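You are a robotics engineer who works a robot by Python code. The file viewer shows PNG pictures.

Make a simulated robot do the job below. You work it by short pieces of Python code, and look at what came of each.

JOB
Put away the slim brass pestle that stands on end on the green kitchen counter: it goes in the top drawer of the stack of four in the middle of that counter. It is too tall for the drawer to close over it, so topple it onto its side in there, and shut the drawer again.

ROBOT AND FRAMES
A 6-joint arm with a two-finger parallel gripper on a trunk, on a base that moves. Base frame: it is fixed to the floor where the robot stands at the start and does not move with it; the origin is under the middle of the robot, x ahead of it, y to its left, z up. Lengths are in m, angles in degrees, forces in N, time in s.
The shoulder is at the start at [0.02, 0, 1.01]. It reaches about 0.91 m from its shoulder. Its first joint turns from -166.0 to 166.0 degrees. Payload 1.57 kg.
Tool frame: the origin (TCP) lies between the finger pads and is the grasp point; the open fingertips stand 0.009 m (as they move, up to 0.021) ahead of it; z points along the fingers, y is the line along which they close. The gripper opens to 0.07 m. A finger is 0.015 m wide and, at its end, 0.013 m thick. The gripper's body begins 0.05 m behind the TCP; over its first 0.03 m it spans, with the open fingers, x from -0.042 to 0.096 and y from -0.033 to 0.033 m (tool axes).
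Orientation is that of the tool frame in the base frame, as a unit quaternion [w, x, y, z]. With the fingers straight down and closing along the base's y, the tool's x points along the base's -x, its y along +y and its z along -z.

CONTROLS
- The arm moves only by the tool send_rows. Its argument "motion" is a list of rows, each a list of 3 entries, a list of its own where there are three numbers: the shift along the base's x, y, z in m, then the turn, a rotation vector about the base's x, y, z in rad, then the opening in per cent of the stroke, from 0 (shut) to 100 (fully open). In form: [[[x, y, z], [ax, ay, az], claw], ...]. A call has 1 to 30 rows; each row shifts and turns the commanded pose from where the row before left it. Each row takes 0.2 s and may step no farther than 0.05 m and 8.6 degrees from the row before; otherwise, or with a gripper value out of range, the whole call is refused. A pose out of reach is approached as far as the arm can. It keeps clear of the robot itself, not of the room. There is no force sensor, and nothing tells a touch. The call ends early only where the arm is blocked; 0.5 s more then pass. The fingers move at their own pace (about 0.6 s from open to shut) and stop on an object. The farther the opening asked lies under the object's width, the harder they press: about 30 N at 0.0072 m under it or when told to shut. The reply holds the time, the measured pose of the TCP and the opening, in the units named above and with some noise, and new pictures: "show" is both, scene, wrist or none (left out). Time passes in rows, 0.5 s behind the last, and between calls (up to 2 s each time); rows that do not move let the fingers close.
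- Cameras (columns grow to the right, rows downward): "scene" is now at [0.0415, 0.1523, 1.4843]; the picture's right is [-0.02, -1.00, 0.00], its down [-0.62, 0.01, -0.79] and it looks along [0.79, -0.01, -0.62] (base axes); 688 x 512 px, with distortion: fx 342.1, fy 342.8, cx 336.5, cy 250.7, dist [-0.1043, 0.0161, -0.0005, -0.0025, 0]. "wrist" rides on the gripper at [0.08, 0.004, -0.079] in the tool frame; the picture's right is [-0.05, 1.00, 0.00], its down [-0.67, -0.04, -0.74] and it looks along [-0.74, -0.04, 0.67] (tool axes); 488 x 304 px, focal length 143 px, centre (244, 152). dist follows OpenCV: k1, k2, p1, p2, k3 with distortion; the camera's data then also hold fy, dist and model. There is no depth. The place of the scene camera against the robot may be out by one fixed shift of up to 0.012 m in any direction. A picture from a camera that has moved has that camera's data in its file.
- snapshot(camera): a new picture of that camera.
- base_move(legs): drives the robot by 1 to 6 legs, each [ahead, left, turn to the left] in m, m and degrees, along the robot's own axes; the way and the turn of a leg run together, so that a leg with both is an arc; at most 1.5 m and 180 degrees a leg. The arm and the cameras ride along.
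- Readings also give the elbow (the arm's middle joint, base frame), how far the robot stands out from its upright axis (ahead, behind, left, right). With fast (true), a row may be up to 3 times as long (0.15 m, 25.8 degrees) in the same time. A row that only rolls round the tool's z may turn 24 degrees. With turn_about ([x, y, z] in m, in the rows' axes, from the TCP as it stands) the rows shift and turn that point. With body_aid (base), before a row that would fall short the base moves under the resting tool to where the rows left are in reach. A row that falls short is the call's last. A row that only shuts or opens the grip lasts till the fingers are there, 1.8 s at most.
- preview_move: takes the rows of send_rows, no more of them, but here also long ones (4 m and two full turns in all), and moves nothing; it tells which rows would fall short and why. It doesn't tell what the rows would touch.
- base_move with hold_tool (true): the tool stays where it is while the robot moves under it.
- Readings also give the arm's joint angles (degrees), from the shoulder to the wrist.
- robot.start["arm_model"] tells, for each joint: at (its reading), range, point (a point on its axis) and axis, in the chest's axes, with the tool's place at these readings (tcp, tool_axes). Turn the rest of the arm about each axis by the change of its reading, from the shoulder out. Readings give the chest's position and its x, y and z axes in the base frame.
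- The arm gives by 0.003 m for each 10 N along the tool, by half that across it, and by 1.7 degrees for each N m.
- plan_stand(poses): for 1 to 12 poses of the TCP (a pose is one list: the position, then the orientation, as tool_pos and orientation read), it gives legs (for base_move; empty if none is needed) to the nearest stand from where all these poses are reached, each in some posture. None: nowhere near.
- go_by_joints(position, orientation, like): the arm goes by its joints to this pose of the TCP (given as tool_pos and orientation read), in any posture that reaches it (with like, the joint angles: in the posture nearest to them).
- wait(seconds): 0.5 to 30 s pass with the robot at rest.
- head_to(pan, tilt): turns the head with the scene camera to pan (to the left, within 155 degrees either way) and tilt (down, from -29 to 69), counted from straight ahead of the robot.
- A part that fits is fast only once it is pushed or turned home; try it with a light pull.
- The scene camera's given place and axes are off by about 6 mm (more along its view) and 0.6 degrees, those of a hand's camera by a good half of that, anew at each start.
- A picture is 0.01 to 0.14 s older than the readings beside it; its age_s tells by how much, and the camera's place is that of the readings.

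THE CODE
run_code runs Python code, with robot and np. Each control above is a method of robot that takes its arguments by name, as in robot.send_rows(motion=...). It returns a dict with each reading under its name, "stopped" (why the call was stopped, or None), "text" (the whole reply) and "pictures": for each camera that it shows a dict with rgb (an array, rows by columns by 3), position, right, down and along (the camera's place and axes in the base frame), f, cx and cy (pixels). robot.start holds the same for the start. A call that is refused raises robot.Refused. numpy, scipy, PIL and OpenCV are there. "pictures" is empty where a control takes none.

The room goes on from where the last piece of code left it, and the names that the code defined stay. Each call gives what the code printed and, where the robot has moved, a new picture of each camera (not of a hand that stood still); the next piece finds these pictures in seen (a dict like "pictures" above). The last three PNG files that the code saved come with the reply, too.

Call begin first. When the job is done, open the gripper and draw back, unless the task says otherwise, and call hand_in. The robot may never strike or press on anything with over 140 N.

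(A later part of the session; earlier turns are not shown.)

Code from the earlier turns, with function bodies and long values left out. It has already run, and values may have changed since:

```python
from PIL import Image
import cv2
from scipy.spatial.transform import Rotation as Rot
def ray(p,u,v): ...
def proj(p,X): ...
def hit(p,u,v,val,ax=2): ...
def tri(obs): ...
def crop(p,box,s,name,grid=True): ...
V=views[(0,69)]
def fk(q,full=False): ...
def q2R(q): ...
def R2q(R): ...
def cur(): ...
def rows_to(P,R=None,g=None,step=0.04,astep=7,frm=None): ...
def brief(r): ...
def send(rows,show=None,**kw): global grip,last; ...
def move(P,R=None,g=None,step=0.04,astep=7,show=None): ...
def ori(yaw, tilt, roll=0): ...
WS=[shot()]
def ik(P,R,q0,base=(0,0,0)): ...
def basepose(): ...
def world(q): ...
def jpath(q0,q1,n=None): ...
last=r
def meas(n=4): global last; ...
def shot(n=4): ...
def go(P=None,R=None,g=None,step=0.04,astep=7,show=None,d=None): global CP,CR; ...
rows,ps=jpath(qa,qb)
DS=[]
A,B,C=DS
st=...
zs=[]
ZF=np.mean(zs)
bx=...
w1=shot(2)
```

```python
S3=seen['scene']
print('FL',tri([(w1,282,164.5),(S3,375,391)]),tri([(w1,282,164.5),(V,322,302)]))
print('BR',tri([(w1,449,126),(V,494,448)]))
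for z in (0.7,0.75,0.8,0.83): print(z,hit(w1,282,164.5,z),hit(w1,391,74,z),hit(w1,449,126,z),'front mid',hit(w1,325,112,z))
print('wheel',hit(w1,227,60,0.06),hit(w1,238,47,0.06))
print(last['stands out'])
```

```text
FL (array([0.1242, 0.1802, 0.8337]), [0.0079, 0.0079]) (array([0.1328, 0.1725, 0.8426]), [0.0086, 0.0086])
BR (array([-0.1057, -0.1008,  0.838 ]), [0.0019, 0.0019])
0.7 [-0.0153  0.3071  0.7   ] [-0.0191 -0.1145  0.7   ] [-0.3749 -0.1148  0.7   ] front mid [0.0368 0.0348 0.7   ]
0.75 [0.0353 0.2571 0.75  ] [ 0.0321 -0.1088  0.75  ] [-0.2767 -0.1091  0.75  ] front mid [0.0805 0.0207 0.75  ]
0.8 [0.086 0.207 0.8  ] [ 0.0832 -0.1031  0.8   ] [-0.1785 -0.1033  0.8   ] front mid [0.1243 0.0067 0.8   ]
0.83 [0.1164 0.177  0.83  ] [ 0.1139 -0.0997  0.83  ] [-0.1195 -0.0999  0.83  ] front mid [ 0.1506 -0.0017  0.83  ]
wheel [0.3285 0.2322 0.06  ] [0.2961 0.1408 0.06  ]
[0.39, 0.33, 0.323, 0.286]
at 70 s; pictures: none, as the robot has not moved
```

```python
go((0.34,0.0,1.10),ori(60,90))
go((0.36,0.0,1.15),ori(0,90))
last=robot.head_to(pan=0,tilt=60)
last=robot.base_move(legs=[[0,0.24,0],[0.07,0,0]]);print(last['text'])
CP,CR=meas(3)
```

```text
t 72.7 pos [0.3412, -0.0005, 1.1] q [0.0, -0.502, 0.865, 0.004] gap 0.07 j [0.5, -10.7, 0.0, 119.6, 0.5, 71.2, -60.9] base [-0.0032, 0.0006, -0.0] stopped None
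t 75.1 pos [0.3616, 0.0008, 1.1509] q [0.002, 0.003, 1.0, 0.002] gap 0.07 j [0.0, -9.0, 0.0, 110.0, 0.2, 78.8, 0.2] base [-0.0032, 0.0006, -0.0] stopped None
t: 79.4
tool_pos: [0.4298, 0.2456, 1.1492]
orientation: [0.0, -0.002, 1.0, 0.001]
finger_gap: 0.07
joint angles: [0.0, -8.9, 0.0, 110.0, 0.2, 78.7, 0.1]
elbow: [0.0703, 0.237, 1.3739]
robot x, y, heading: [0.0656, 0.2397, 0.4]
stands out: [0.403, 0.363, 0.309, 0.308]
chest position: [0.0706, 0.2405, 1.0095]
chest axes: [[1.0, 0.0065, -0.0007], [-0.0065, 1.0, -0.0021], [0.0006, 0.0021, 1.0]]
head pan, tilt: [0.0, 60.0]
at 81 s; pictures: scene, wrist
```

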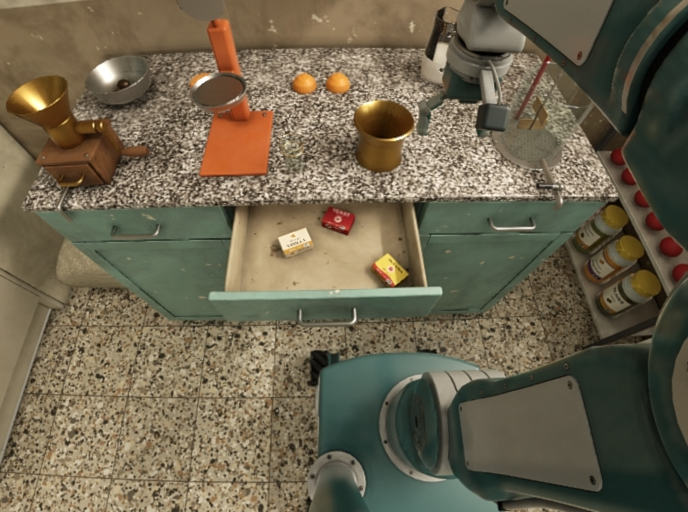

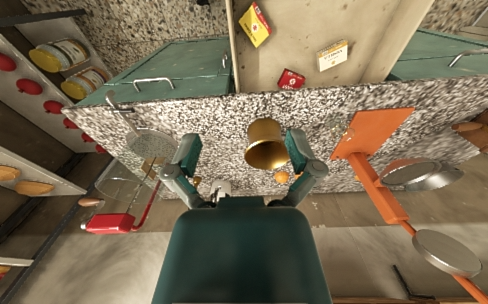

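```python
S4=seen['scene']
print('plate',hit(S4,400,352,0.84),hit(S4,345,359,0.84),'front',hit(S4,400,298,0.86),'handle',hit(S4,352,325,0.79))
for bx_ in (0.07,0.10):
  for tilt in (35,40,45,50):
    for z in (1.005,1.06):
        print(bx_,tilt,z,*ik((0.90,0.008,z),ori(-16,tilt),[16,50,0,40,0,40,0],(bx_,0.24,0.4)))
```

```text
plate [0.2293 0.2818 0.84  ] [0.2172 0.3799 0.84  ] front [0.3244 0.2777 0.86  ] handle [0.295  0.3645 0.79  ]
0.07 35 1.005 [16.3 59.1  0.  44.7 -0.2 21.2  0.2] 0.0
0.07 35 1.06 [16.3 57.9  0.  38.2 -0.1 28.9  0.1] 0.0
0.07 40 1.005 [16.3 62.   0.  37.  -0.1 31.   0.1] 0.0
0.07 40 1.06 [16.3 62.9  0.  26.6 -0.1 40.6  0.1] 0.0
0.07 45 1.005 [16.3 67.8  0.  23.8 -0.1 43.5  0.1] 0.0
0.07 45 1.06 [16.3 69.5  0.  12.1 -0.1 52.3  0.1] 0.0063
0.07 50 1.005 [16.3 73.1  0.  12.1 -0.1 53.4  0.1] 0.008
0.07 50 1.06 [16.3 69.1  0.  12.1 -0.1 55.6  0.1] 0.0174
0.1 35 1.005 [17.1 52.1  0.  58.1  2.1 14.9 -2.4] 0.0
0.1 35 1.06 [17.1 49.8  0.  53.5  1.4 21.8 -1.7] 0.0
0.1 40 1.005 [17.1 53.7  0.  52.9  1.2 23.5 -1.6] 0.0
0.1 40 1.06 [17.1 52.1  0.  47.2  0.9 30.8 -1.3] 0.0
0.1 45 1.005 [17.  56.1  0.  46.3  0.8 32.6 -1.2] 0.0
0.1 45 1.06 [17.  55.5  0.  38.8  0.7 40.8 -1. ] 0.0
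0.1 50 1.005 [17.  59.8  0.  37.6  0.6 42.7 -0.9] 0.0
0.1 50 1.06 [17.  61.6  0.  25.2  0.5 53.2 -0.8] 0.0
at 81 s; pictures: none, as the robot has not moved
```

```python
last=robot.base_move(legs=[[0.035,0,0]]);brief(last)
CP,CR=meas(3)
go((0.56,0.20,1.16),ori(-10,65))
go((0.66,0.16,1.12),ori(-22,45))
PS=[shot(3)]
last=robot.head_to(pan=-8,tilt=38)
crop(PS[0],(0,0,488,304),3,'a.png')
print(proj(PS[0],[[0.9,0.008,0.887],[0.9,0.008,1.04]]))
```

```text
t 81.9 pos [0.4653, 0.2432, 1.149] q [0.0, -0.002, 1.0, 0.002] gap 0.07 j [0.1, -8.9, 0.0, 110.0, 0.2, 78.7, 0.1] base [0.105, 0.2418, 0.2] stopped None
t 84.9 pos [0.5591, 0.2013, 1.1584] q [0.215, 0.085, 0.973, -0.019] gap 0.07 j [4.6, -6.4, 0.0, 108.9, -3.0, 52.7, 7.1] base [0.1051, 0.242, 0.2] stopped None
t 86.8 pos [0.6599, 0.1602, 1.1219] q [0.379, 0.175, 0.906, -0.072] gap 0.07 j [4.7, 4.5, 0.0, 109.4, -30.0, 25.2, 40.3] base [0.1051, 0.242, 0.2] stopped None
[[224.6943  56.0535]
 [227.4365 114.7018]]
at 90 s; pictures: scene, wrist, a.png
```

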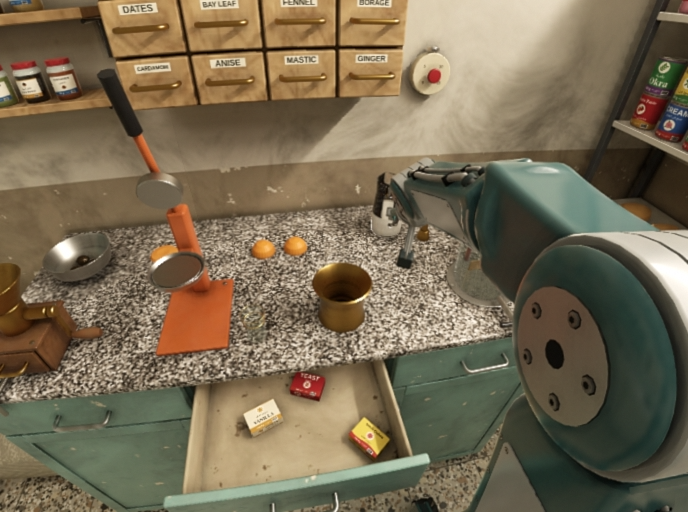

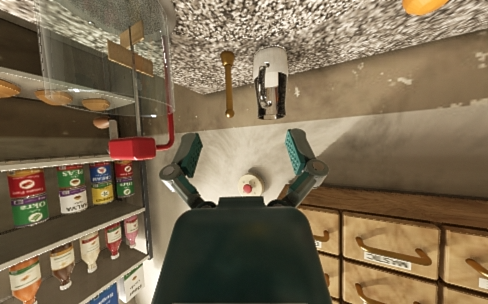

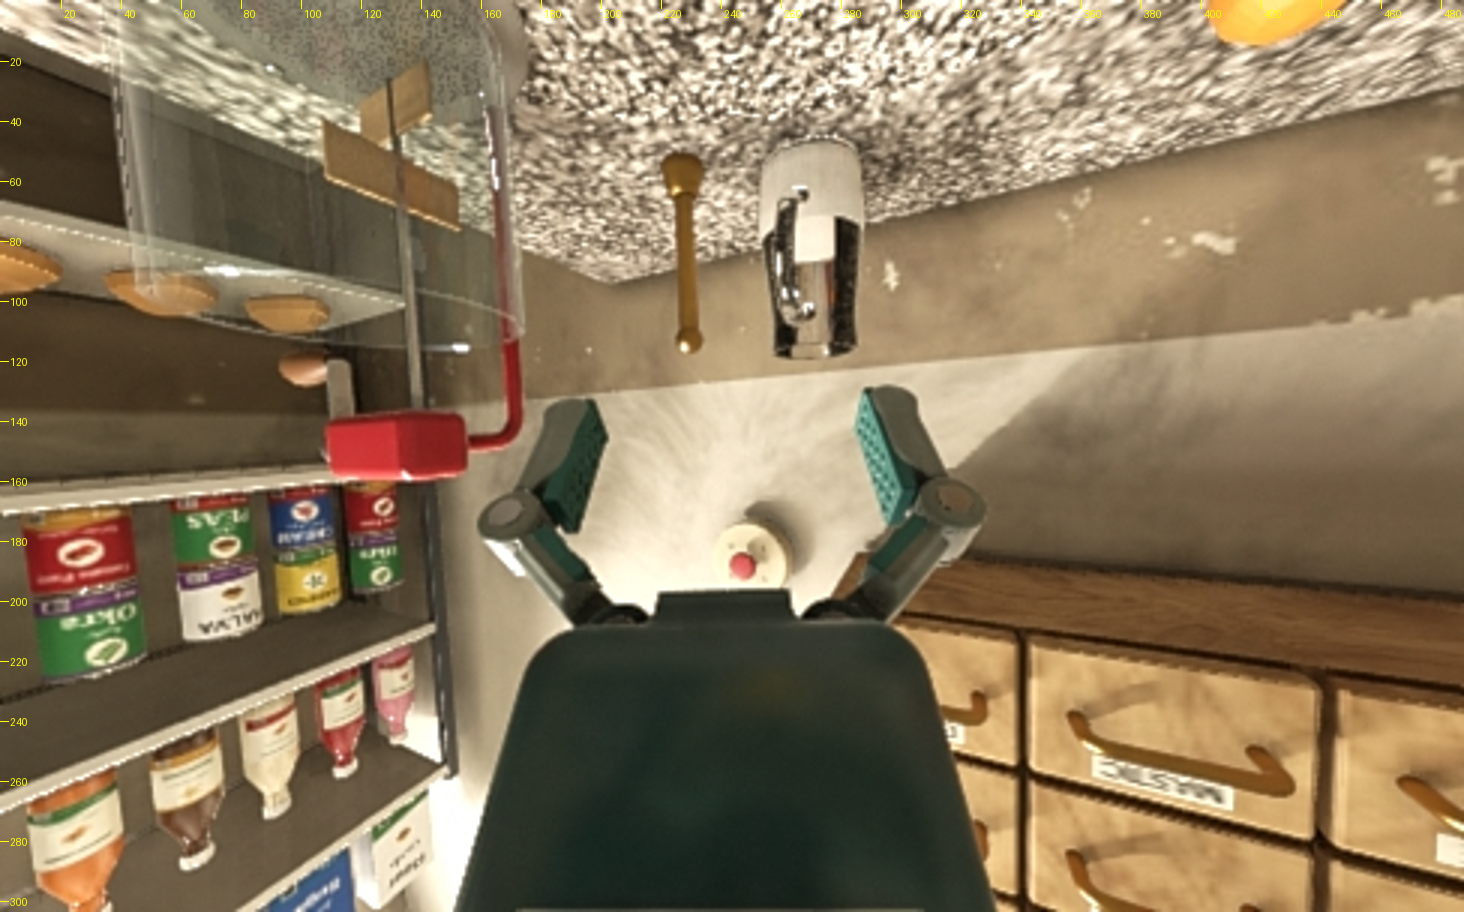

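```python
go((0.76,0.20,1.07),ori(-35,45),g=70); PS.append(shot(4))
go((0.79,0.085,1.04),ori(-24,45),step=0.025); PS.append(shot(4))
for w,n in zip(PS[1:],'ab'):
    crop(w,(30,0,390,220),4,n+'.png'); print(w['tcp'],proj(w,[[0.9,0.008,0.887],[0.9,0.008,1.04]]))
```

```text
t 90.8 pos [0.7604, 0.1984, 1.074] q [0.366, 0.279, 0.88, -0.116] gap 0.0486 j [-3.6, 24.1, 0.0, 90.5, -47.4, 37.2, 70.7] base [0.1051, 0.2419, 0.2] stopped None
t 94.5 pos [0.7889, 0.0836, 1.0428] q [0.377, 0.19, 0.903, -0.081] gap 0.0486 j [11.1, 29.4, 0.0, 87.5, -27.4, 20.8, 35.0] base [0.1051, 0.242, 0.2] stopped None
[0.7601 0.1981 1.074 ] [[211.7761  64.1404]
 [215.0255 131.408 ]]
[0.7889 0.0837 1.0428] [[228.9731  50.5909]
 [232.7335 143.6646]]
at 96 s; pictures: scene, wrist, a.png, b.png
```

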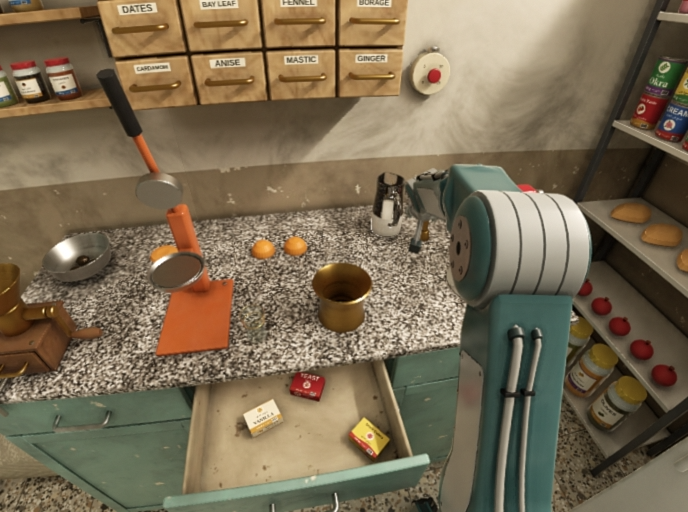

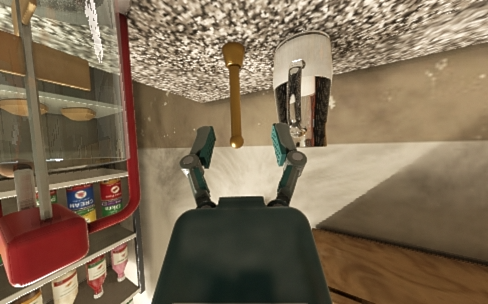

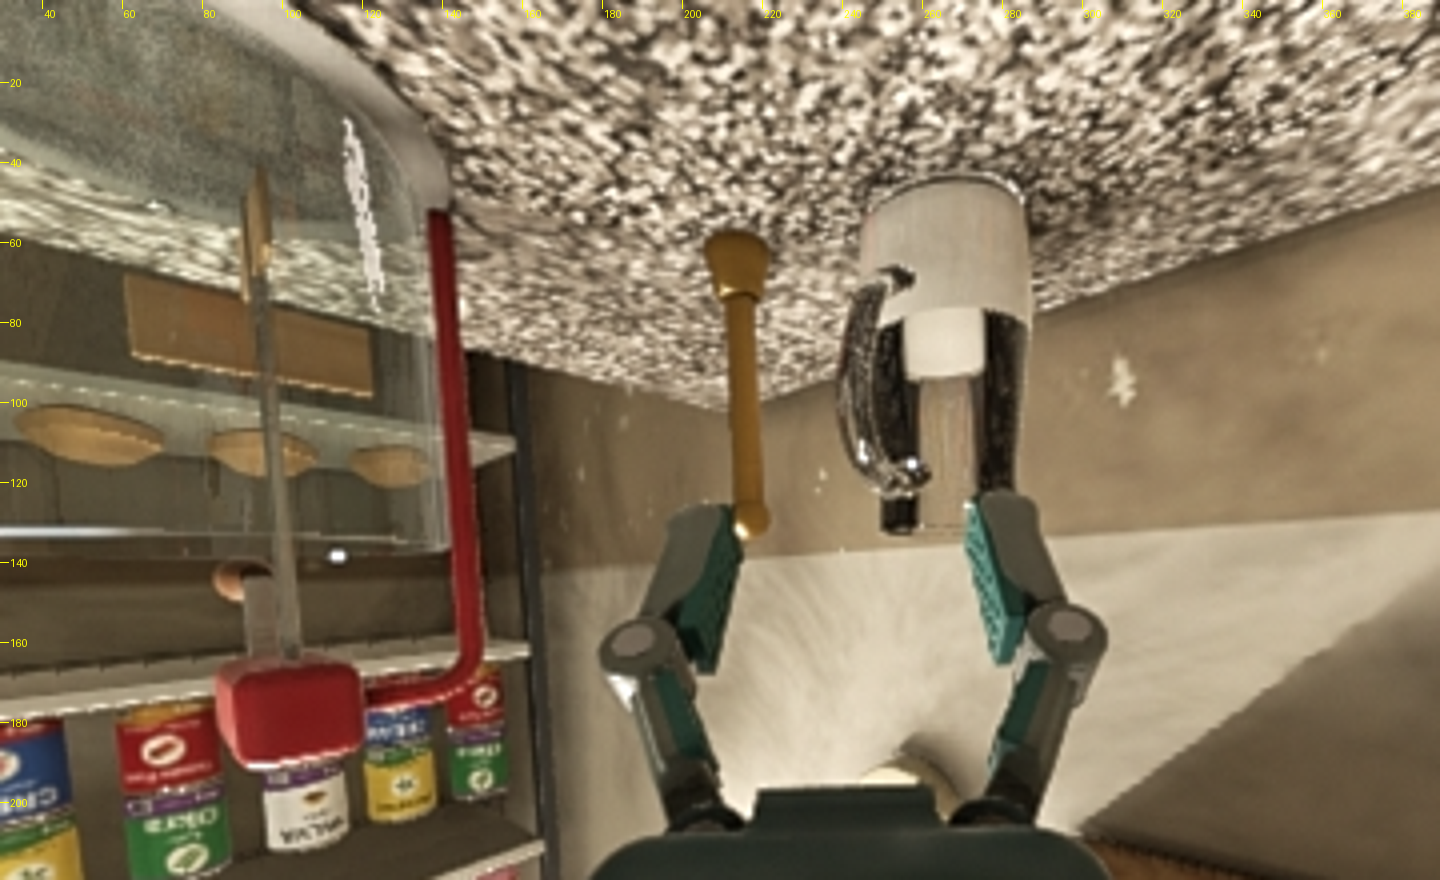

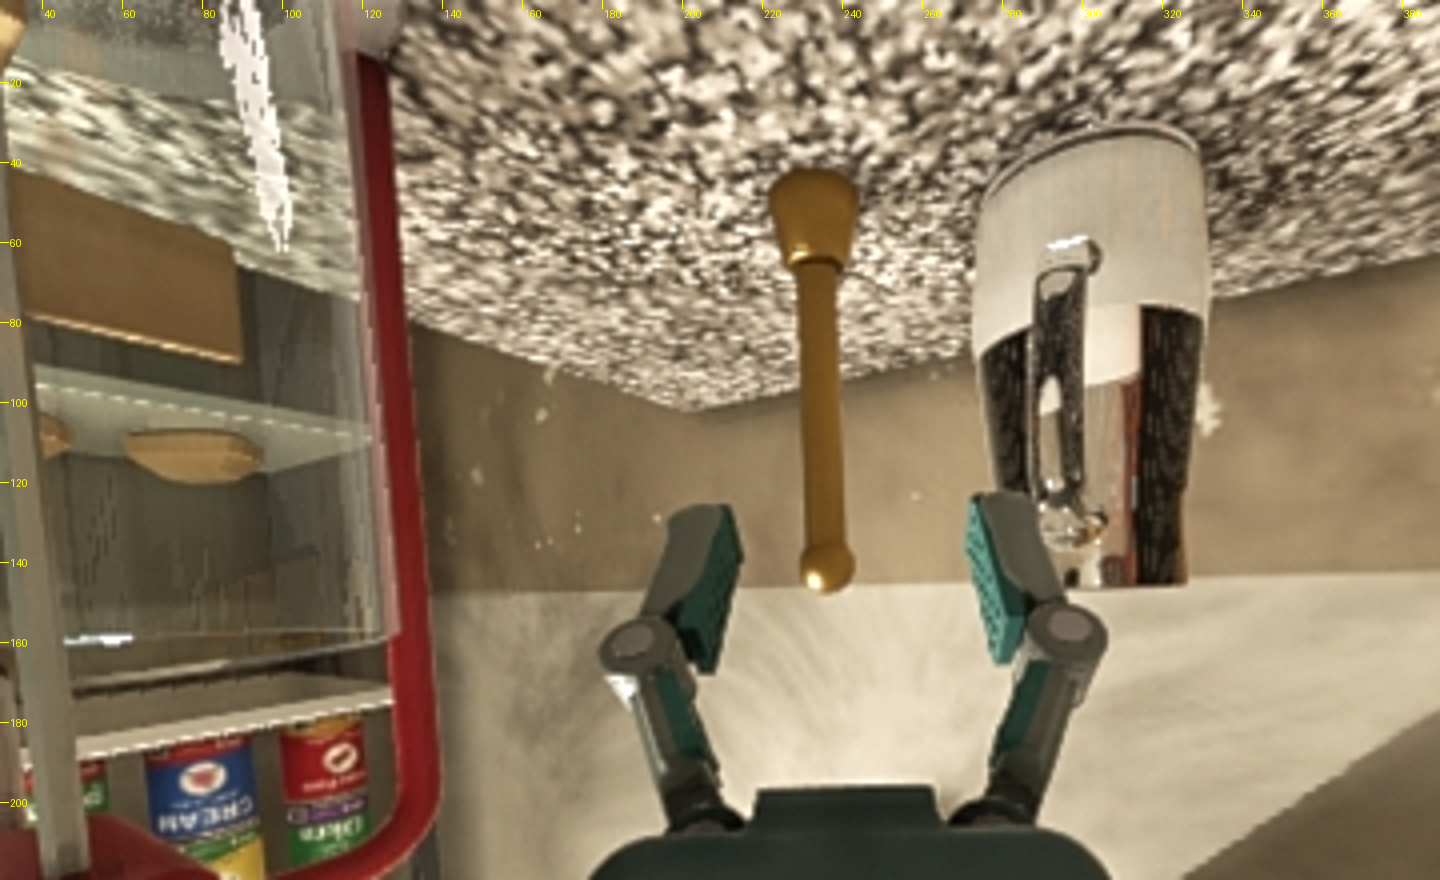

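```python
A,B,C=PS
K,e=tri([(A,229,113),(B,217,129),(C,236,140.7)]);print('knob',K,e)
print('knob+old',tri([(A,229,113),(B,217,129),(C,236,140.7),(WS[3],120.5,225.5),(WS[4],127.5,263.5)]))
F,e=tri([(A,226.5,55.5),(B,213.3,62),(C,232.6,49.5)]);print('foot',F,e)
print('post',tri([(A,170,143),(B,146,165),(C,133,203)]))
print('post foot',tri([(B,139,52),(C,122,14)]))
print('box L face',tri([(A,132,139),(B,101,166)]))
print('jug handle',tri([(A,260,85),(B,242,99),(C,292.5,103)]))
print('jug handle foot',tri([(A,266,64.5),(B,254,68.5),(C,298,63)]))
dz=(K-C['position'])@C['along'];print('knob dia',13.5/143.3*dz,'shaft',10/143.3*dz,'foot',22.5/143.3*((F-C['position'])@C['along']))
for z in (0.88,):print('glass rim', tri([(A,174,111),(B,141,136)]),hit(C,128,158,1.065),hit(C,54,159,1.065))
print('glass', tri([(A,153,115.3),(B,113.5,138),(C,55,159)]))
```

```text
knob [0.9028 0.0122 1.0351] [0.0007, 0.0005, 0.0007]
knob+old (array([0.9019, 0.0116, 1.0355]), [0.0004, 0.0013, 0.0018, 0.001, 0.0029])
foot [0.8997 0.0143 0.8865] [0.001, 0.0016, 0.001]
post (array([ 0.7831, -0.0745,  1.11  ]), [0.0017, 0.0026, 0.0017])
post foot (array([ 0.7794, -0.0555,  0.8928]), [0.0016, 0.0016])
box L face (array([ 0.7184, -0.0947,  1.1022]), [0.0003, 0.0003])
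jug handle (array([0.8747, 0.1098, 0.9921]), [0.0016, 0.0008, 0.001])
jug handle foot (array([0.9127, 0.1139, 0.9287]), [0.0013, 0.0012, 0.0009])
knob dia 0.023125239039380647 shaft 0.01712980669583752 foot 0.03654381023951601
glass rim (array([ 0.7638, -0.0333,  1.0506]), [0.0004, 0.0004]) [ 0.8706 -0.2631  1.065 ] [ 0.8132 -0.523   1.065 ]
glass (array([ 0.7292, -0.0525,  1.0541]), [0.0082, 0.0014, 0.0088])
at 96 s; pictures: none, as the robot has not moved
```

```python
RG=ori(-22,45); h=np.array([np.cos(np.radians(-22)),np.sin(np.radians(-22)),0])
G=np.array([0.902,0.0125,0.997])-0.004*RG[:,2]
go(G-0.08*h+[0,0,0.01],RG,step=0.02)
go(G-0.035*h,RG,step=0.012)
w=shot(4);PS.append(w);print(w['tcp'],CP)
print(proj(w,[[0.902,0.0125,1.035],[0.902,0.0125,0.997],[0.902,0.0125,0.886],w['tcp']]))
crop(w,(124,0,364,220),5,'a.png')
```

```text
t 98.1 pos [0.8263, 0.044, 1.0115] q [0.378, 0.176, 0.906, -0.075] gap 0.0486 j [14.5, 38.0, 0.0, 78.3, -17.5, 19.4, 22.1] base [0.1051, 0.242, 0.2] stopped None
t 99.3 pos [0.8675, 0.0256, 1.0017] q [0.378, 0.176, 0.906, -0.075] gap 0.0486 j [15.1, 46.2, 0.0, 65.3, -13.2, 23.9, 17.2] base [0.1051, 0.2419, 0.2] stopped None
[0.8673 0.0257 1.0017] [0.8669 0.0267 0.9998]
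[[247.3041 177.4005]
 [246.066  141.351 ]
 [242.2217  29.4191]
 [244.2205 146.7926]]
at 101 s; pictures: scene, wrist, a.png
```

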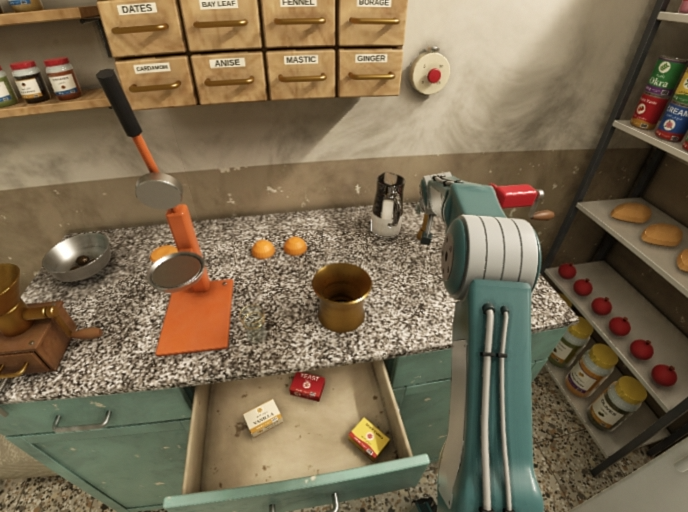

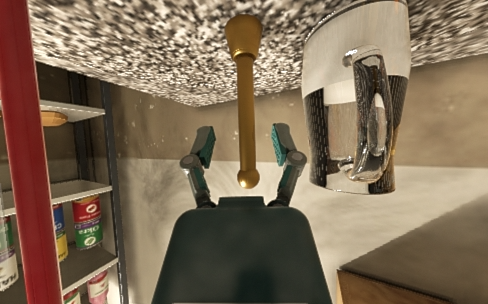

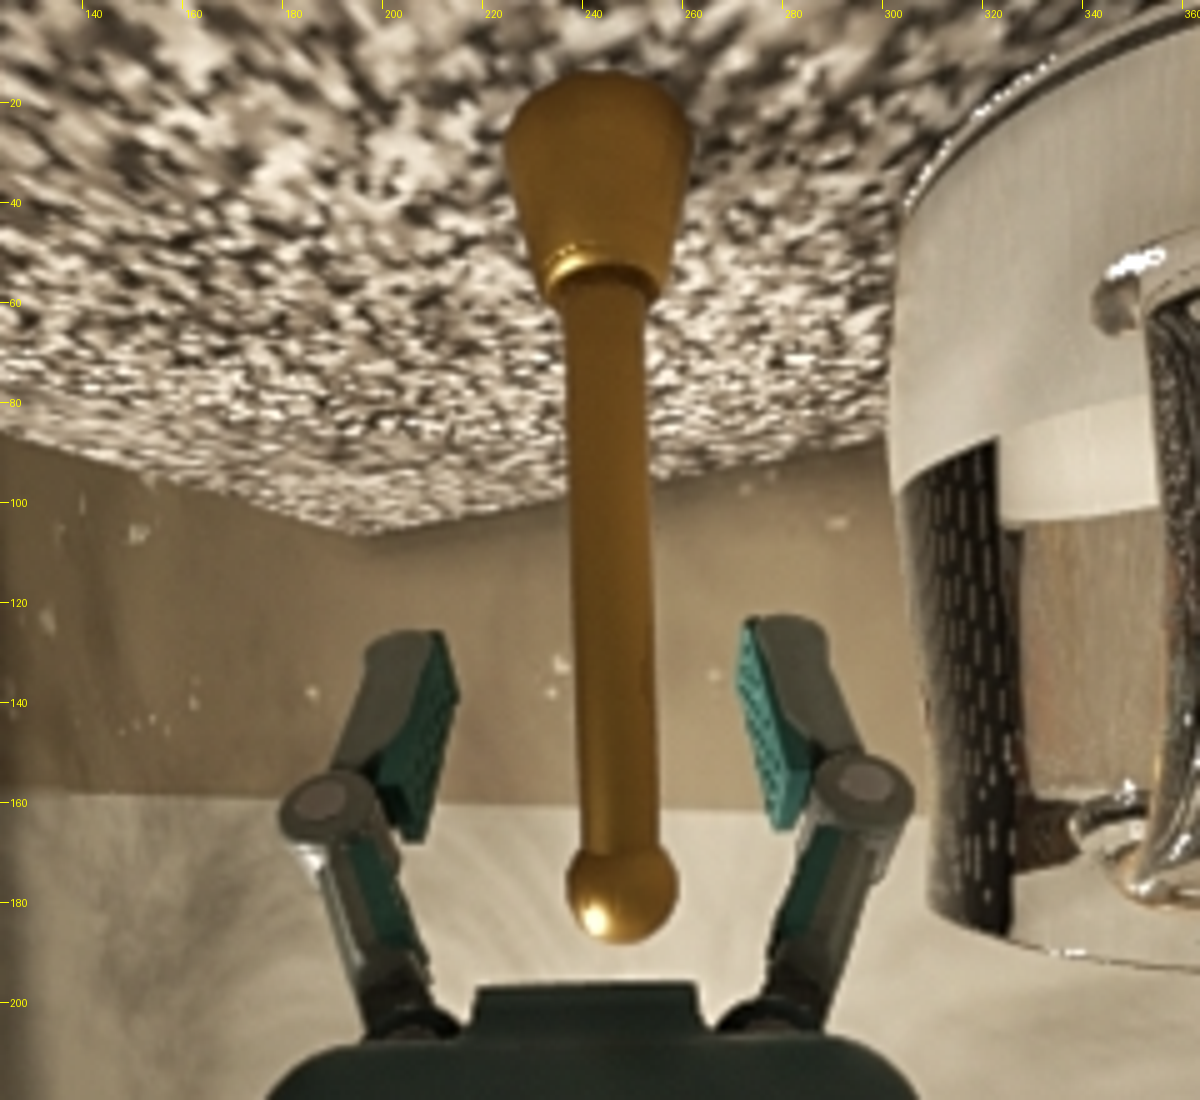

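```python
G2=G+0.002*RG[:,1]+[0,0,-0.002]
go(G2,step=0.008)
go(g=45);go(g=45)
w=shot(2);print(w['tcp'],CP)
crop(w,(124,0,364,220),5,'a.png')
```

```text
t 102.7 pos [0.9, 0.0161, 0.9994] q [0.378, 0.176, 0.906, -0.075] gap 0.0486 j [15.3, 53.8, 0.0, 51.5, -10.4, 29.9, 14.0] base [0.1051, 0.242, 0.2] stopped None
t 103.5 pos [0.9002, 0.0164, 0.9993] q [0.377, 0.176, 0.906, -0.075] gap 0.0321 j [15.3, 53.9, 0.0, 51.4, -10.5, 30.1, 14.0] base [0.1051, 0.242, 0.2] stopped None
t 103.8 pos [0.9002, 0.0164, 0.9993] q [0.377, 0.176, 0.906, -0.075] gap 0.0321 j [15.3, 53.8, 0.0, 51.4, -10.5, 30.1, 14.0] base [0.1051, 0.242, 0.2] stopped None
[0.9002 0.0164 0.9993] [0.9001 0.0154 0.9978]
at 105 s; pictures: scene, wrist, a.png
```

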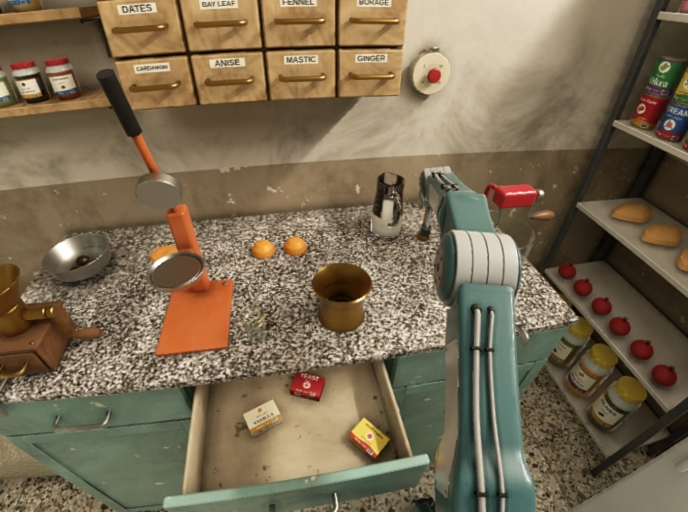

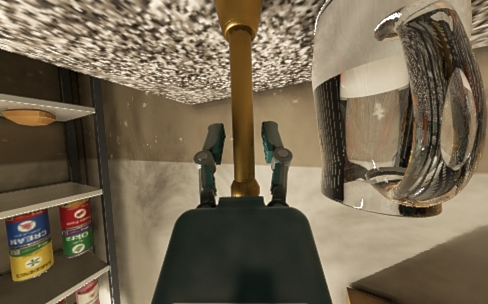

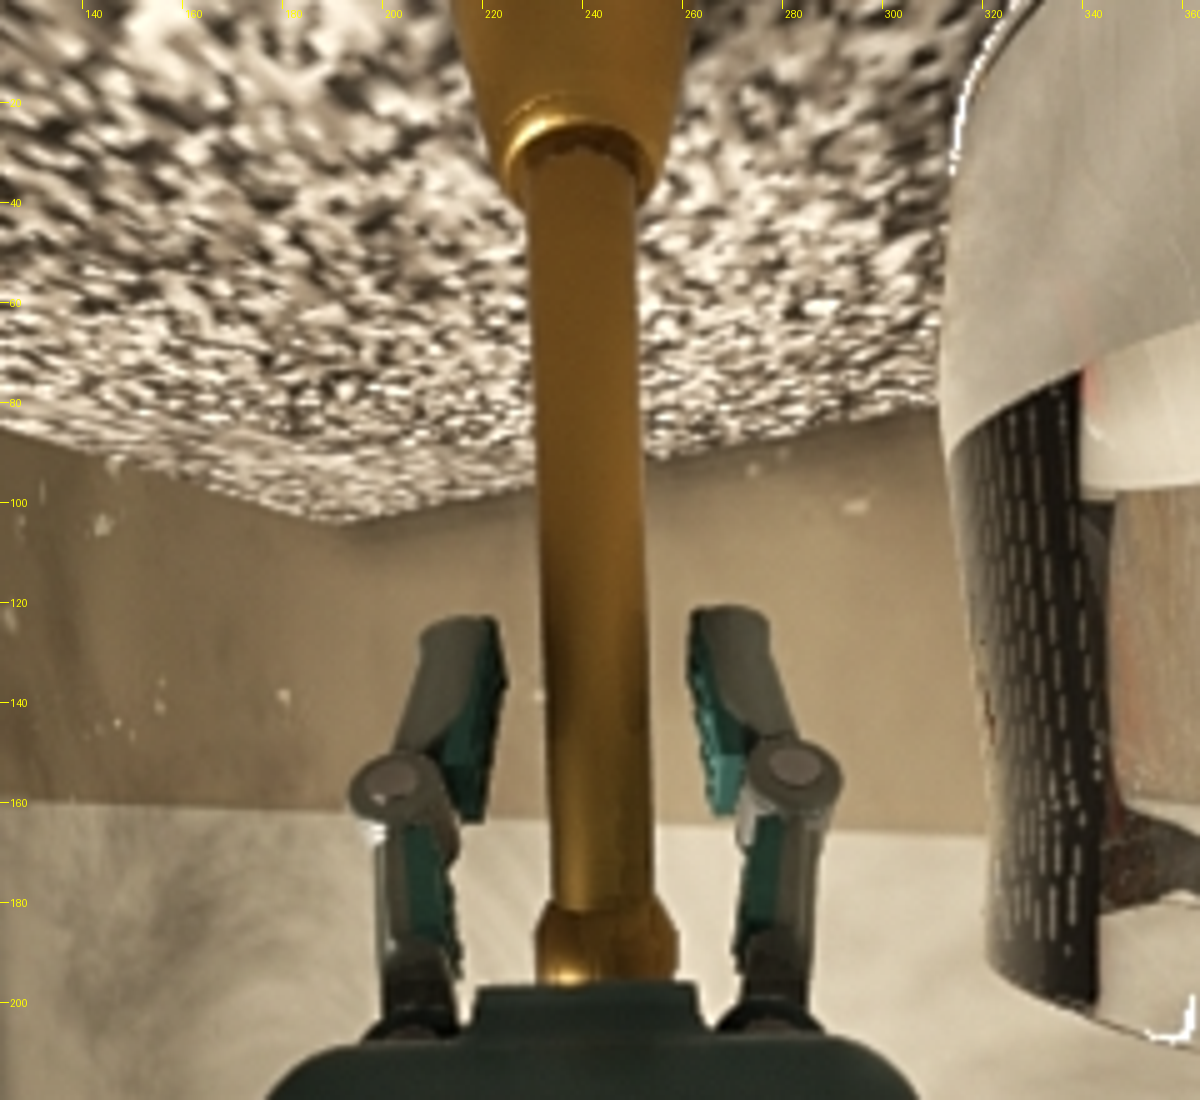

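```python
send([[[0,0,0],[0,0,0],g] for g in (36,30,25,20,10,0,0)])
WG=shot(3);GP,GR=WG['tcp'],WG['R'];print(GP)
go(d=(0,0,0.03),step=0.008)
WL=shot(2)
Image.fromarray(np.hstack([WG['rgb'][:220,164:324],WL['rgb'][:220,164:324]])).resize((1280,880),Image.BICUBIC).save('a.png')
```

```text
t 106.8 pos [0.9009, 0.0174, 0.9995] q [0.376, 0.176, 0.907, -0.076] gap 0.0176 j [15.3, 54.0, 0.0, 51.0, -10.4, 30.5, 13.9] base [0.1051, 0.2419, 0.2] stopped None
[0.9009 0.0174 0.9995]
t 109.5 pos [0.9004, 0.0162, 1.0292] q [0.375, 0.176, 0.907, -0.075] gap 0.0176 j [15.4, 52.7, 0.0, 48.4, -9.2, 34.3, 12.5] base [0.1051, 0.242, 0.2] stopped None
at 111 s; pictures: scene, wrist, a.png
```

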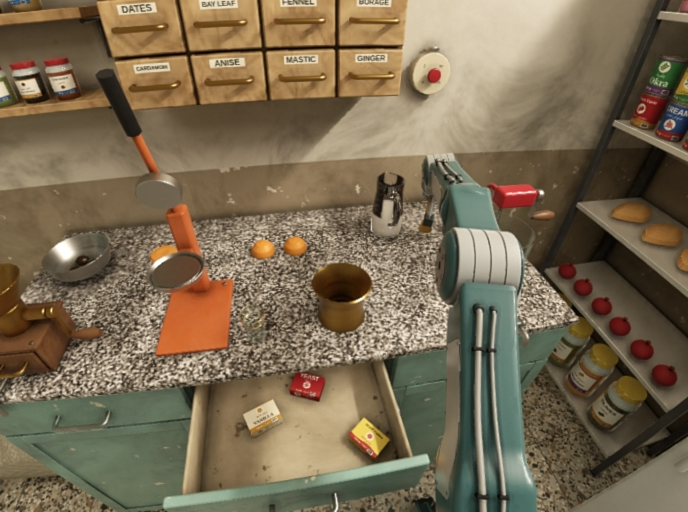

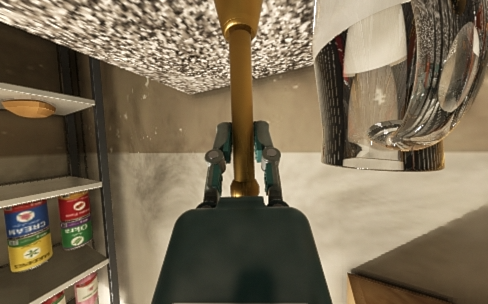

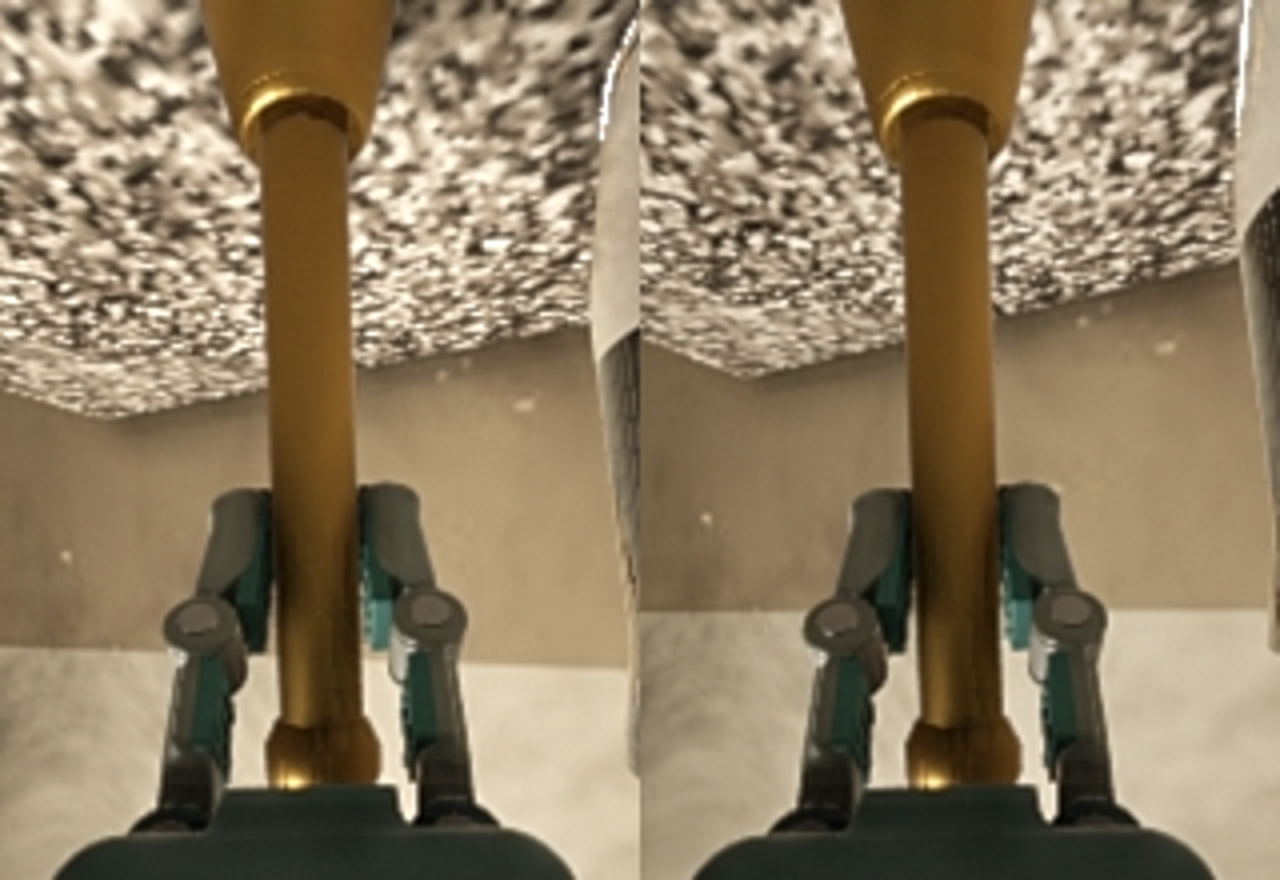

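```python
go((0.80,0.06,1.09),step=0.02)
go((0.68,0.14,1.17),step=0.025)
go((0.62,0.16,1.19),ori(-10,45),step=0.025)
def plane_img(p,z,xr,yr,res=0.002):
    xs=np.arange(xr[0],xr[1],res);ys=np.arange(yr[0],yr[1],res)
    X,Y=np.meshgrid(xs,ys,indexing='ij');uv=proj(p,np.stack([X.ravel(),Y.ravel(),np.full(X.size,z)],1)).astype(np.float32)
    return cv2.remap(p['rgb'],uv[:,0].reshape(X.shape),uv[:,1].reshape(X.shape),cv2.INTER_CUBIC)[::-1,::-1]
for a,b in [(PS[2],PS[3]),(PS[1],PS[2]),(PS[1],PS[3]),(PS[0],PS[3])]:
    out=[]
    for z in np.arange(0.87,0.895,0.001):
        i1=plane_img(a,z,(0.9,0.98),(-0.13,-0.06)).mean(2);i2=plane_img(b,z,(0.9,0.98),(-0.13,-0.06)).mean(2)
        m=cv2.matchTemplate(i1.astype(np.float32),i2[1:-1,1:-1].astype(np.float32),cv2.TM_CCOEFF_NORMED)
        out.append((round(float(m[1,1]),2),round(float(z),3)))
    print(sorted(out)[-3:])
for base in [(0.105,0.242,0),(0.0,0.1,0),(0.05,0.0,0),(0.05,-0.08,0)]:
    q=last['joint angles']
    for P,yaw in [((0.50,0.25,1.1),20),((0.45,0.3,1.08),50),((0.39,0.37,1.05),90),((0.39,0.37,0.865),90),((0.39,0.32,0.88),90),((0.39,0.43,0.88),90)]:
        q,e=ik(P,ori(yaw,45),q,base);print(base,P,q,e)
```

```text
t 112.5 pos [0.8004, 0.0584, 1.089] q [0.375, 0.176, 0.907, -0.075] gap 0.0176 j [13.7, 29.6, 0.0, 79.2, -14.1, 27.1, 18.7] base [0.105, 0.242, 0.2] stopped None
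t 115.1 pos [0.6818, 0.1375, 1.1709] q [0.375, 0.176, 0.907, -0.075] gap 0.0176 j [7.1, 6.5, 0.0, 98.7, -20.7, 32.5, 28.5] base [0.1051, 0.2419, 0.2] stopped None
t 116.2 pos [0.6194, 0.1605, 1.1904] q [0.383, 0.079, 0.92, -0.032] gap 0.0176 j [9.4, -4.8, 0.0, 108.4, -1.1, 31.1, 1.6] base [0.105, 0.242, 0.2] stopped None
[(0.9, 0.873), (0.9, 0.874), (0.9, 0.875)]
[(0.36, 0.883), (0.36, 0.885), (0.37, 0.884)]
[(0.21, 0.879), (0.22, 0.877), (0.22, 0.878)]
[(0.55, 0.875), (0.55, 0.876), (0.55, 0.877)]
(0.105, 0.242, 0) (0.5, 0.25, 1.1) [  8.7 -19.3   0.  136.4  44.2  29.1 -61.5] 0.0
(0.105, 0.242, 0) (0.45, 0.3, 1.08) [ 10.7 -19.4   0.  139.8  54.8  49.  -94.6] 0.0
(0.105, 0.242, 0) (0.39, 0.37, 1.05) [   1.5  -12.6    0.   139.8   50.9   65.6 -119. ] 0.0
(0.105, 0.242, 0) (0.39, 0.37, 0.865) [   1.5   19.4    0.   147.    73.3   47.5 -159.8] 0.0082
(0.105, 0.242, 0) (0.39, 0.32, 0.88) [  12.    16.3    0.   147.    62.6   51.  -158. ] 0.004
(0.105, 0.242, 0) (0.39, 0.43, 0.88) [ -11.2   16.1    0.   147.    82.7   44.5 -155. ] 0.0046
(0.0, 0.1, 0) (0.5, 0.25, 1.1) [-16.4  -0.3   0.  118.7   8.9  16.9 -11.1] 0.0
(0.0, 0.1, 0) (0.45, 0.3, 1.08) [-15.7  -0.7   0.  122.6  53.8  29.6 -75.7] 0.0
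(0.0, 0.1, 0) (0.39, 0.37, 1.05) [ -20.     7.2    0.   118.8   57.    52.4 -106. ] 0.0
(0.0, 0.1, 0) (0.39, 0.37, 0.865) [ -20.    29.     0.   126.    83.1   42.  -143.5] 0.0
(0.0, 0.1, 0) (0.39, 0.32, 0.88) [ -12.9   25.5    0.   128.6   76.4   45.2 -143. ] 0.0
(0.0, 0.1, 0) (0.39, 0.43, 0.88) [ -27.7   29.1    0.   121.3   84.3   39.  -136. ] 0.0
(0.05, 0.0, 0) (0.5, 0.25, 1.1) [-33.9  -0.7   0.  119.2 -29.8  19.9  38.2] 0.0
(0.05, 0.0, 0) (0.45, 0.3, 1.08) [-33.8  -1.2   0.  123.2  39.5  18.1 -49.7] 0.0
(0.05, 0.0, 0) (0.39, 0.37, 1.05) [-36.2   7.6   0.  118.2  60.   41.2 -96.5] 0.0
(0.05, 0.0, 0) (0.39, 0.37, 0.865) [ -36.2   29.2    0.   125.4   97.4   35.1 -143. ] 0.0
(0.05, 0.0, 0) (0.39, 0.32, 0.88) [ -30.    24.5    0.   130.5   92.    37.8 -143.3] 0.0
(0.05, 0.0, 0) (0.39, 0.43, 0.88) [ -42.6   30.8    0.   118.    94.7   31.5 -133. ] 0.0
(0.05, -0.08, 0) (0.5, 0.25, 1.1) [-43.    6.8   0.  110.4 -39.8  25.6  53.6] 0.0
(0.05, -0.08, 0) (0.45, 0.3, 1.08) [-43.2   6.2   0.  114.6  18.6  15.2 -22.8] 0.0
(0.05, -0.08, 0) (0.39, 0.37, 1.05) [-44.5  14.9   0.  108.4  57.7  36.7 -87.5] 0.0
(0.05, -0.08, 0) (0.39, 0.37, 0.865) [ -44.5   34.1    0.   115.3   97.3   30.6 -134.2] 0.0
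(0.05, -0.08, 0) (0.39, 0.32, 0.88) [ -39.6   28.8    0.   121.9   94.9   33.2 -136.4] 0.0
(0.05, -0.08, 0) (0.39, 0.43, 0.88) [ -49.5   36.7    0.   106.1   90.1   27.4 -121.2] 0.0
at 116 s; pictures: scene, wrist
```

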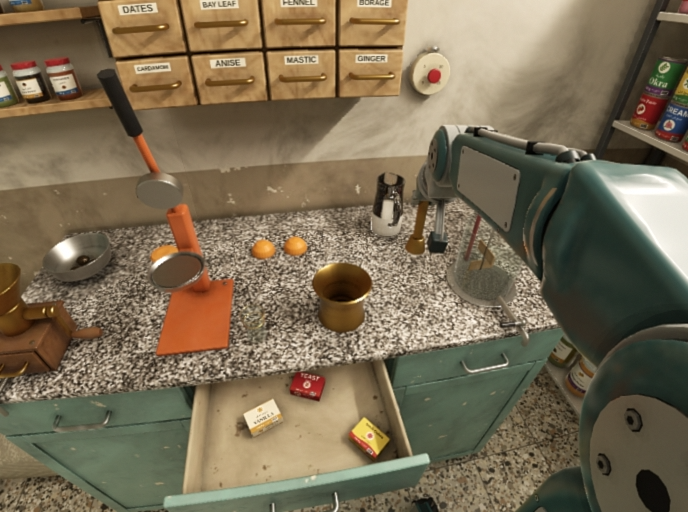

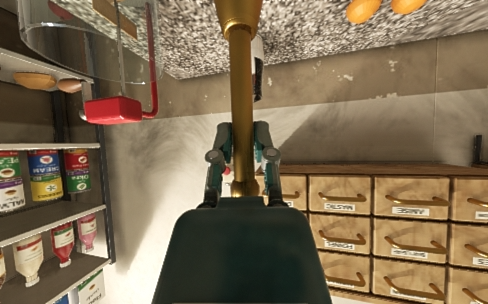

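```python
w=PS[3];o,d=ray(w,243,14)
for rr in (0.014,0.016,0.018):
    t=(((np.array([0.902,0.014,0])-o)@h)-rr)/(d@h);print(rr,o+t*d)
for base in [(-0.06,0.24,0),(-0.06,0.18,0),(-0.1,0.2,0)]:
    q=last['joint angles']
    for P,yaw in [((0.44,0.2,1.17),10),((0.42,0.3,1.12),50),((0.39,0.37,1.08),90),((0.39,0.37,0.865),90),((0.39,0.32,0.88),90),((0.39,0.43,0.88),90)]:
        q,e=ik(P,ori(yaw,45),q,base);print(base,P,q,e)
```

```text
0.014 [0.8891 0.0193 0.884 ]
0.016 [0.8872 0.0201 0.8857]
0.018 [0.8854 0.0209 0.8874]
(-0.06, 0.24, 0) (0.44, 0.2, 1.17) [ 10.3  -5.9   0.  113.   27.   32.7 -37.8] 0.0
(-0.06, 0.24, 0) (0.42, 0.3, 1.12) [  6.6  -0.3   0.  115.3  51.1  49.3 -85.9] 0.0
(-0.06, 0.24, 0) (0.39, 0.37, 1.08) [   0.7   10.2    0.   109.5   48.8   69.9 -112.3] 0.0
(-0.06, 0.24, 0) (0.39, 0.37, 0.865) [   0.7   32.3    0.   119.    63.8   52.  -142.3] 0.0
(-0.06, 0.24, 0) (0.39, 0.32, 0.88) [   7.3   30.6    0.   118.3   57.8   56.  -141.8] 0.0
(-0.06, 0.24, 0) (0.39, 0.43, 0.88) [  -7.3   30.6    0.   118.3   67.6   49.3 -137.5] 0.0
(-0.06, 0.18, 0) (0.44, 0.2, 1.17) [  0.5  -6.8   0.  113.9  15.3  29.3 -20.9] 0.0
(-0.06, 0.18, 0) (0.42, 0.3, 1.12) [ -2.6  -0.6   0.  115.6  49.9  42.9 -78.6] 0.0
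(-0.06, 0.18, 0) (0.39, 0.37, 1.08) [  -7.3   10.7    0.   108.9   50.8   64.8 -107.4] 0.0
(-0.06, 0.18, 0) (0.39, 0.37, 0.865) [  -7.3   32.6    0.   118.3   69.2   48.6 -139.9] 0.0
(-0.06, 0.18, 0) (0.39, 0.32, 0.88) [  -0.7   30.3    0.   119.    63.4   52.3 -139.7] 0.0
(-0.06, 0.18, 0) (0.39, 0.43, 0.88) [ -15.    31.8    0.   116.    71.9   46.  -134.2] 0.0
(-0.1, 0.2, 0) (0.44, 0.2, 1.17) [  3.4  -0.4   0.  107.3  18.9  30.4 -26.1] 0.0
(-0.1, 0.2, 0) (0.42, 0.3, 1.12) [  0.5   5.4   0.  108.7  49.7  45.6 -80.1] 0.0
(-0.1, 0.2, 0) (0.39, 0.37, 1.08) [  -4.3   16.2    0.   101.4   49.5   68.1 -107.6] 0.0
(-0.1, 0.2, 0) (0.39, 0.37, 0.865) [  -4.3   36.3    0.   110.6   64.1   51.6 -136. ] 0.0
(-0.1, 0.2, 0) (0.39, 0.32, 0.88) [   1.8   34.4    0.   110.9   59.1   55.4 -136.1] 0.0
(-0.1, 0.2, 0) (0.39, 0.43, 0.88) [ -11.4   35.3    0.   108.9   66.6   49.1 -130.6] 0.0
at 116 s; pictures: none, as the robot has not moved
```

```python
last=robot.base_move(legs=[[-0.165,0,0]]);brief(last)
CP,CR=meas(4)
go((0.44,0.2,1.17),ori(10,45),step=0.02,astep=4)
go((0.42,0.3,1.12),ori(50,45),step=0.02,astep=4)
go((0.39,0.37,1.06),ori(91.6,45),step=0.02,astep=4)
last=robot.head_to(pan=3,tilt=55)
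```

```text
t 117.8 pos [0.4503, 0.1603, 1.1909] q [0.383, 0.08, 0.92, -0.032] gap 0.0176 j [9.4, -4.7, 0.0, 108.4, -1.2, 31.0, 1.7] base [-0.0661, 0.2398, 0.3] stopped None
t 121.2 pos [0.4378, 0.1993, 1.1689] q [0.38, -0.082, 0.921, 0.032] gap 0.0176 j [10.8, -5.7, 0.0, 112.7, 26.9, 33.0, -38.2] base [-0.0664, 0.2399, 0.3] stopped None
t 123.8 pos [0.4202, 0.2995, 1.1186] q [0.347, -0.389, 0.838, 0.16] gap 0.0176 j [7.0, 0.1, 0.0, 114.7, 51.0, 49.3, -85.7] base [-0.0663, 0.2399, 0.3] stopped None
t 126.5 pos [0.3905, 0.3704, 1.0604] q [-0.266, 0.662, -0.645, -0.275] gap 0.0176 j [1.1, 12.5, 0.0, 109.8, 49.1, 69.3, -115.3] base [-0.0664, 0.2399, 0.3] stopped None
at 128 s; pictures: scene, wrist
```

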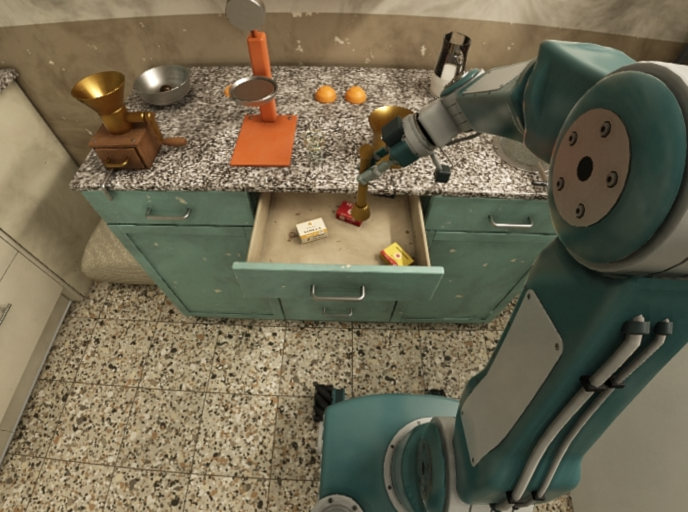

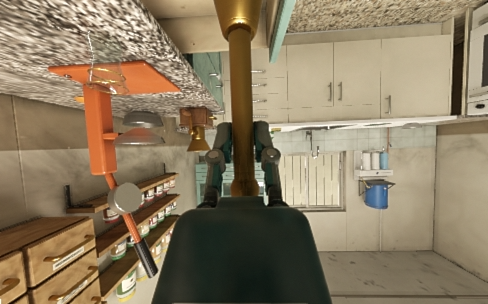

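```python
last=robot.base_move(legs=[[0.07,0,0]],hold_tool=True);brief(last)
CP,CR=meas(4)
RP=ori(91.6,45)
go((0.39,0.368,0.98),RP,step=0.015)
w0=shot(2)
go((0.39,0.368,0.905),RP,step=0.012)
w=shot(3)
last=robot.head_to(pan=0,tilt=58)
S5=last['pictures']['scene']
crop(S5,(220,130,480,310),5,'a.png');crop(w,(94,0,394,200),4,'b.png')
print(w['tcp'],proj(w,[[0.4455,0.5124,0.7653],[0.3277,0.6062,0.746],[0.4347,0.6159,0.8254],[0.3834,0.4863,0.746]]))
```

```text
t 129.6 pos [0.3917, 0.3701, 1.061] q [-0.267, 0.661, -0.645, -0.275] gap 0.0176 j [1.3, 2.4, 0.0, 122.5, 49.8, 67.7, -117.6] base [0.0061, 0.2373, 0.4] stopped None
t 133.3 pos [0.3908, 0.3686, 0.9768] q [-0.267, 0.661, -0.645, -0.275] gap 0.0176 j [1.5, 10.4, 0.0, 128.6, 55.4, 59.2, -130.1] base [0.0057, 0.2373, 0.4] stopped None
t 136.1 pos [0.3917, 0.367, 0.9036] q [-0.267, 0.661, -0.645, -0.275] gap 0.0176 j [1.7, 20.5, 0.0, 130.7, 62.3, 53.0, -142.8] base [0.0057, 0.2373, 0.4] stopped None
[0.3922 0.3675 0.9039] [[211.2836  67.1532]
 [269.5328  77.5462]
 [226.8325 114.1099]
 [246.4715  43.3878]]
at 139 s; pictures: scene, wrist, a.png, b.png
```

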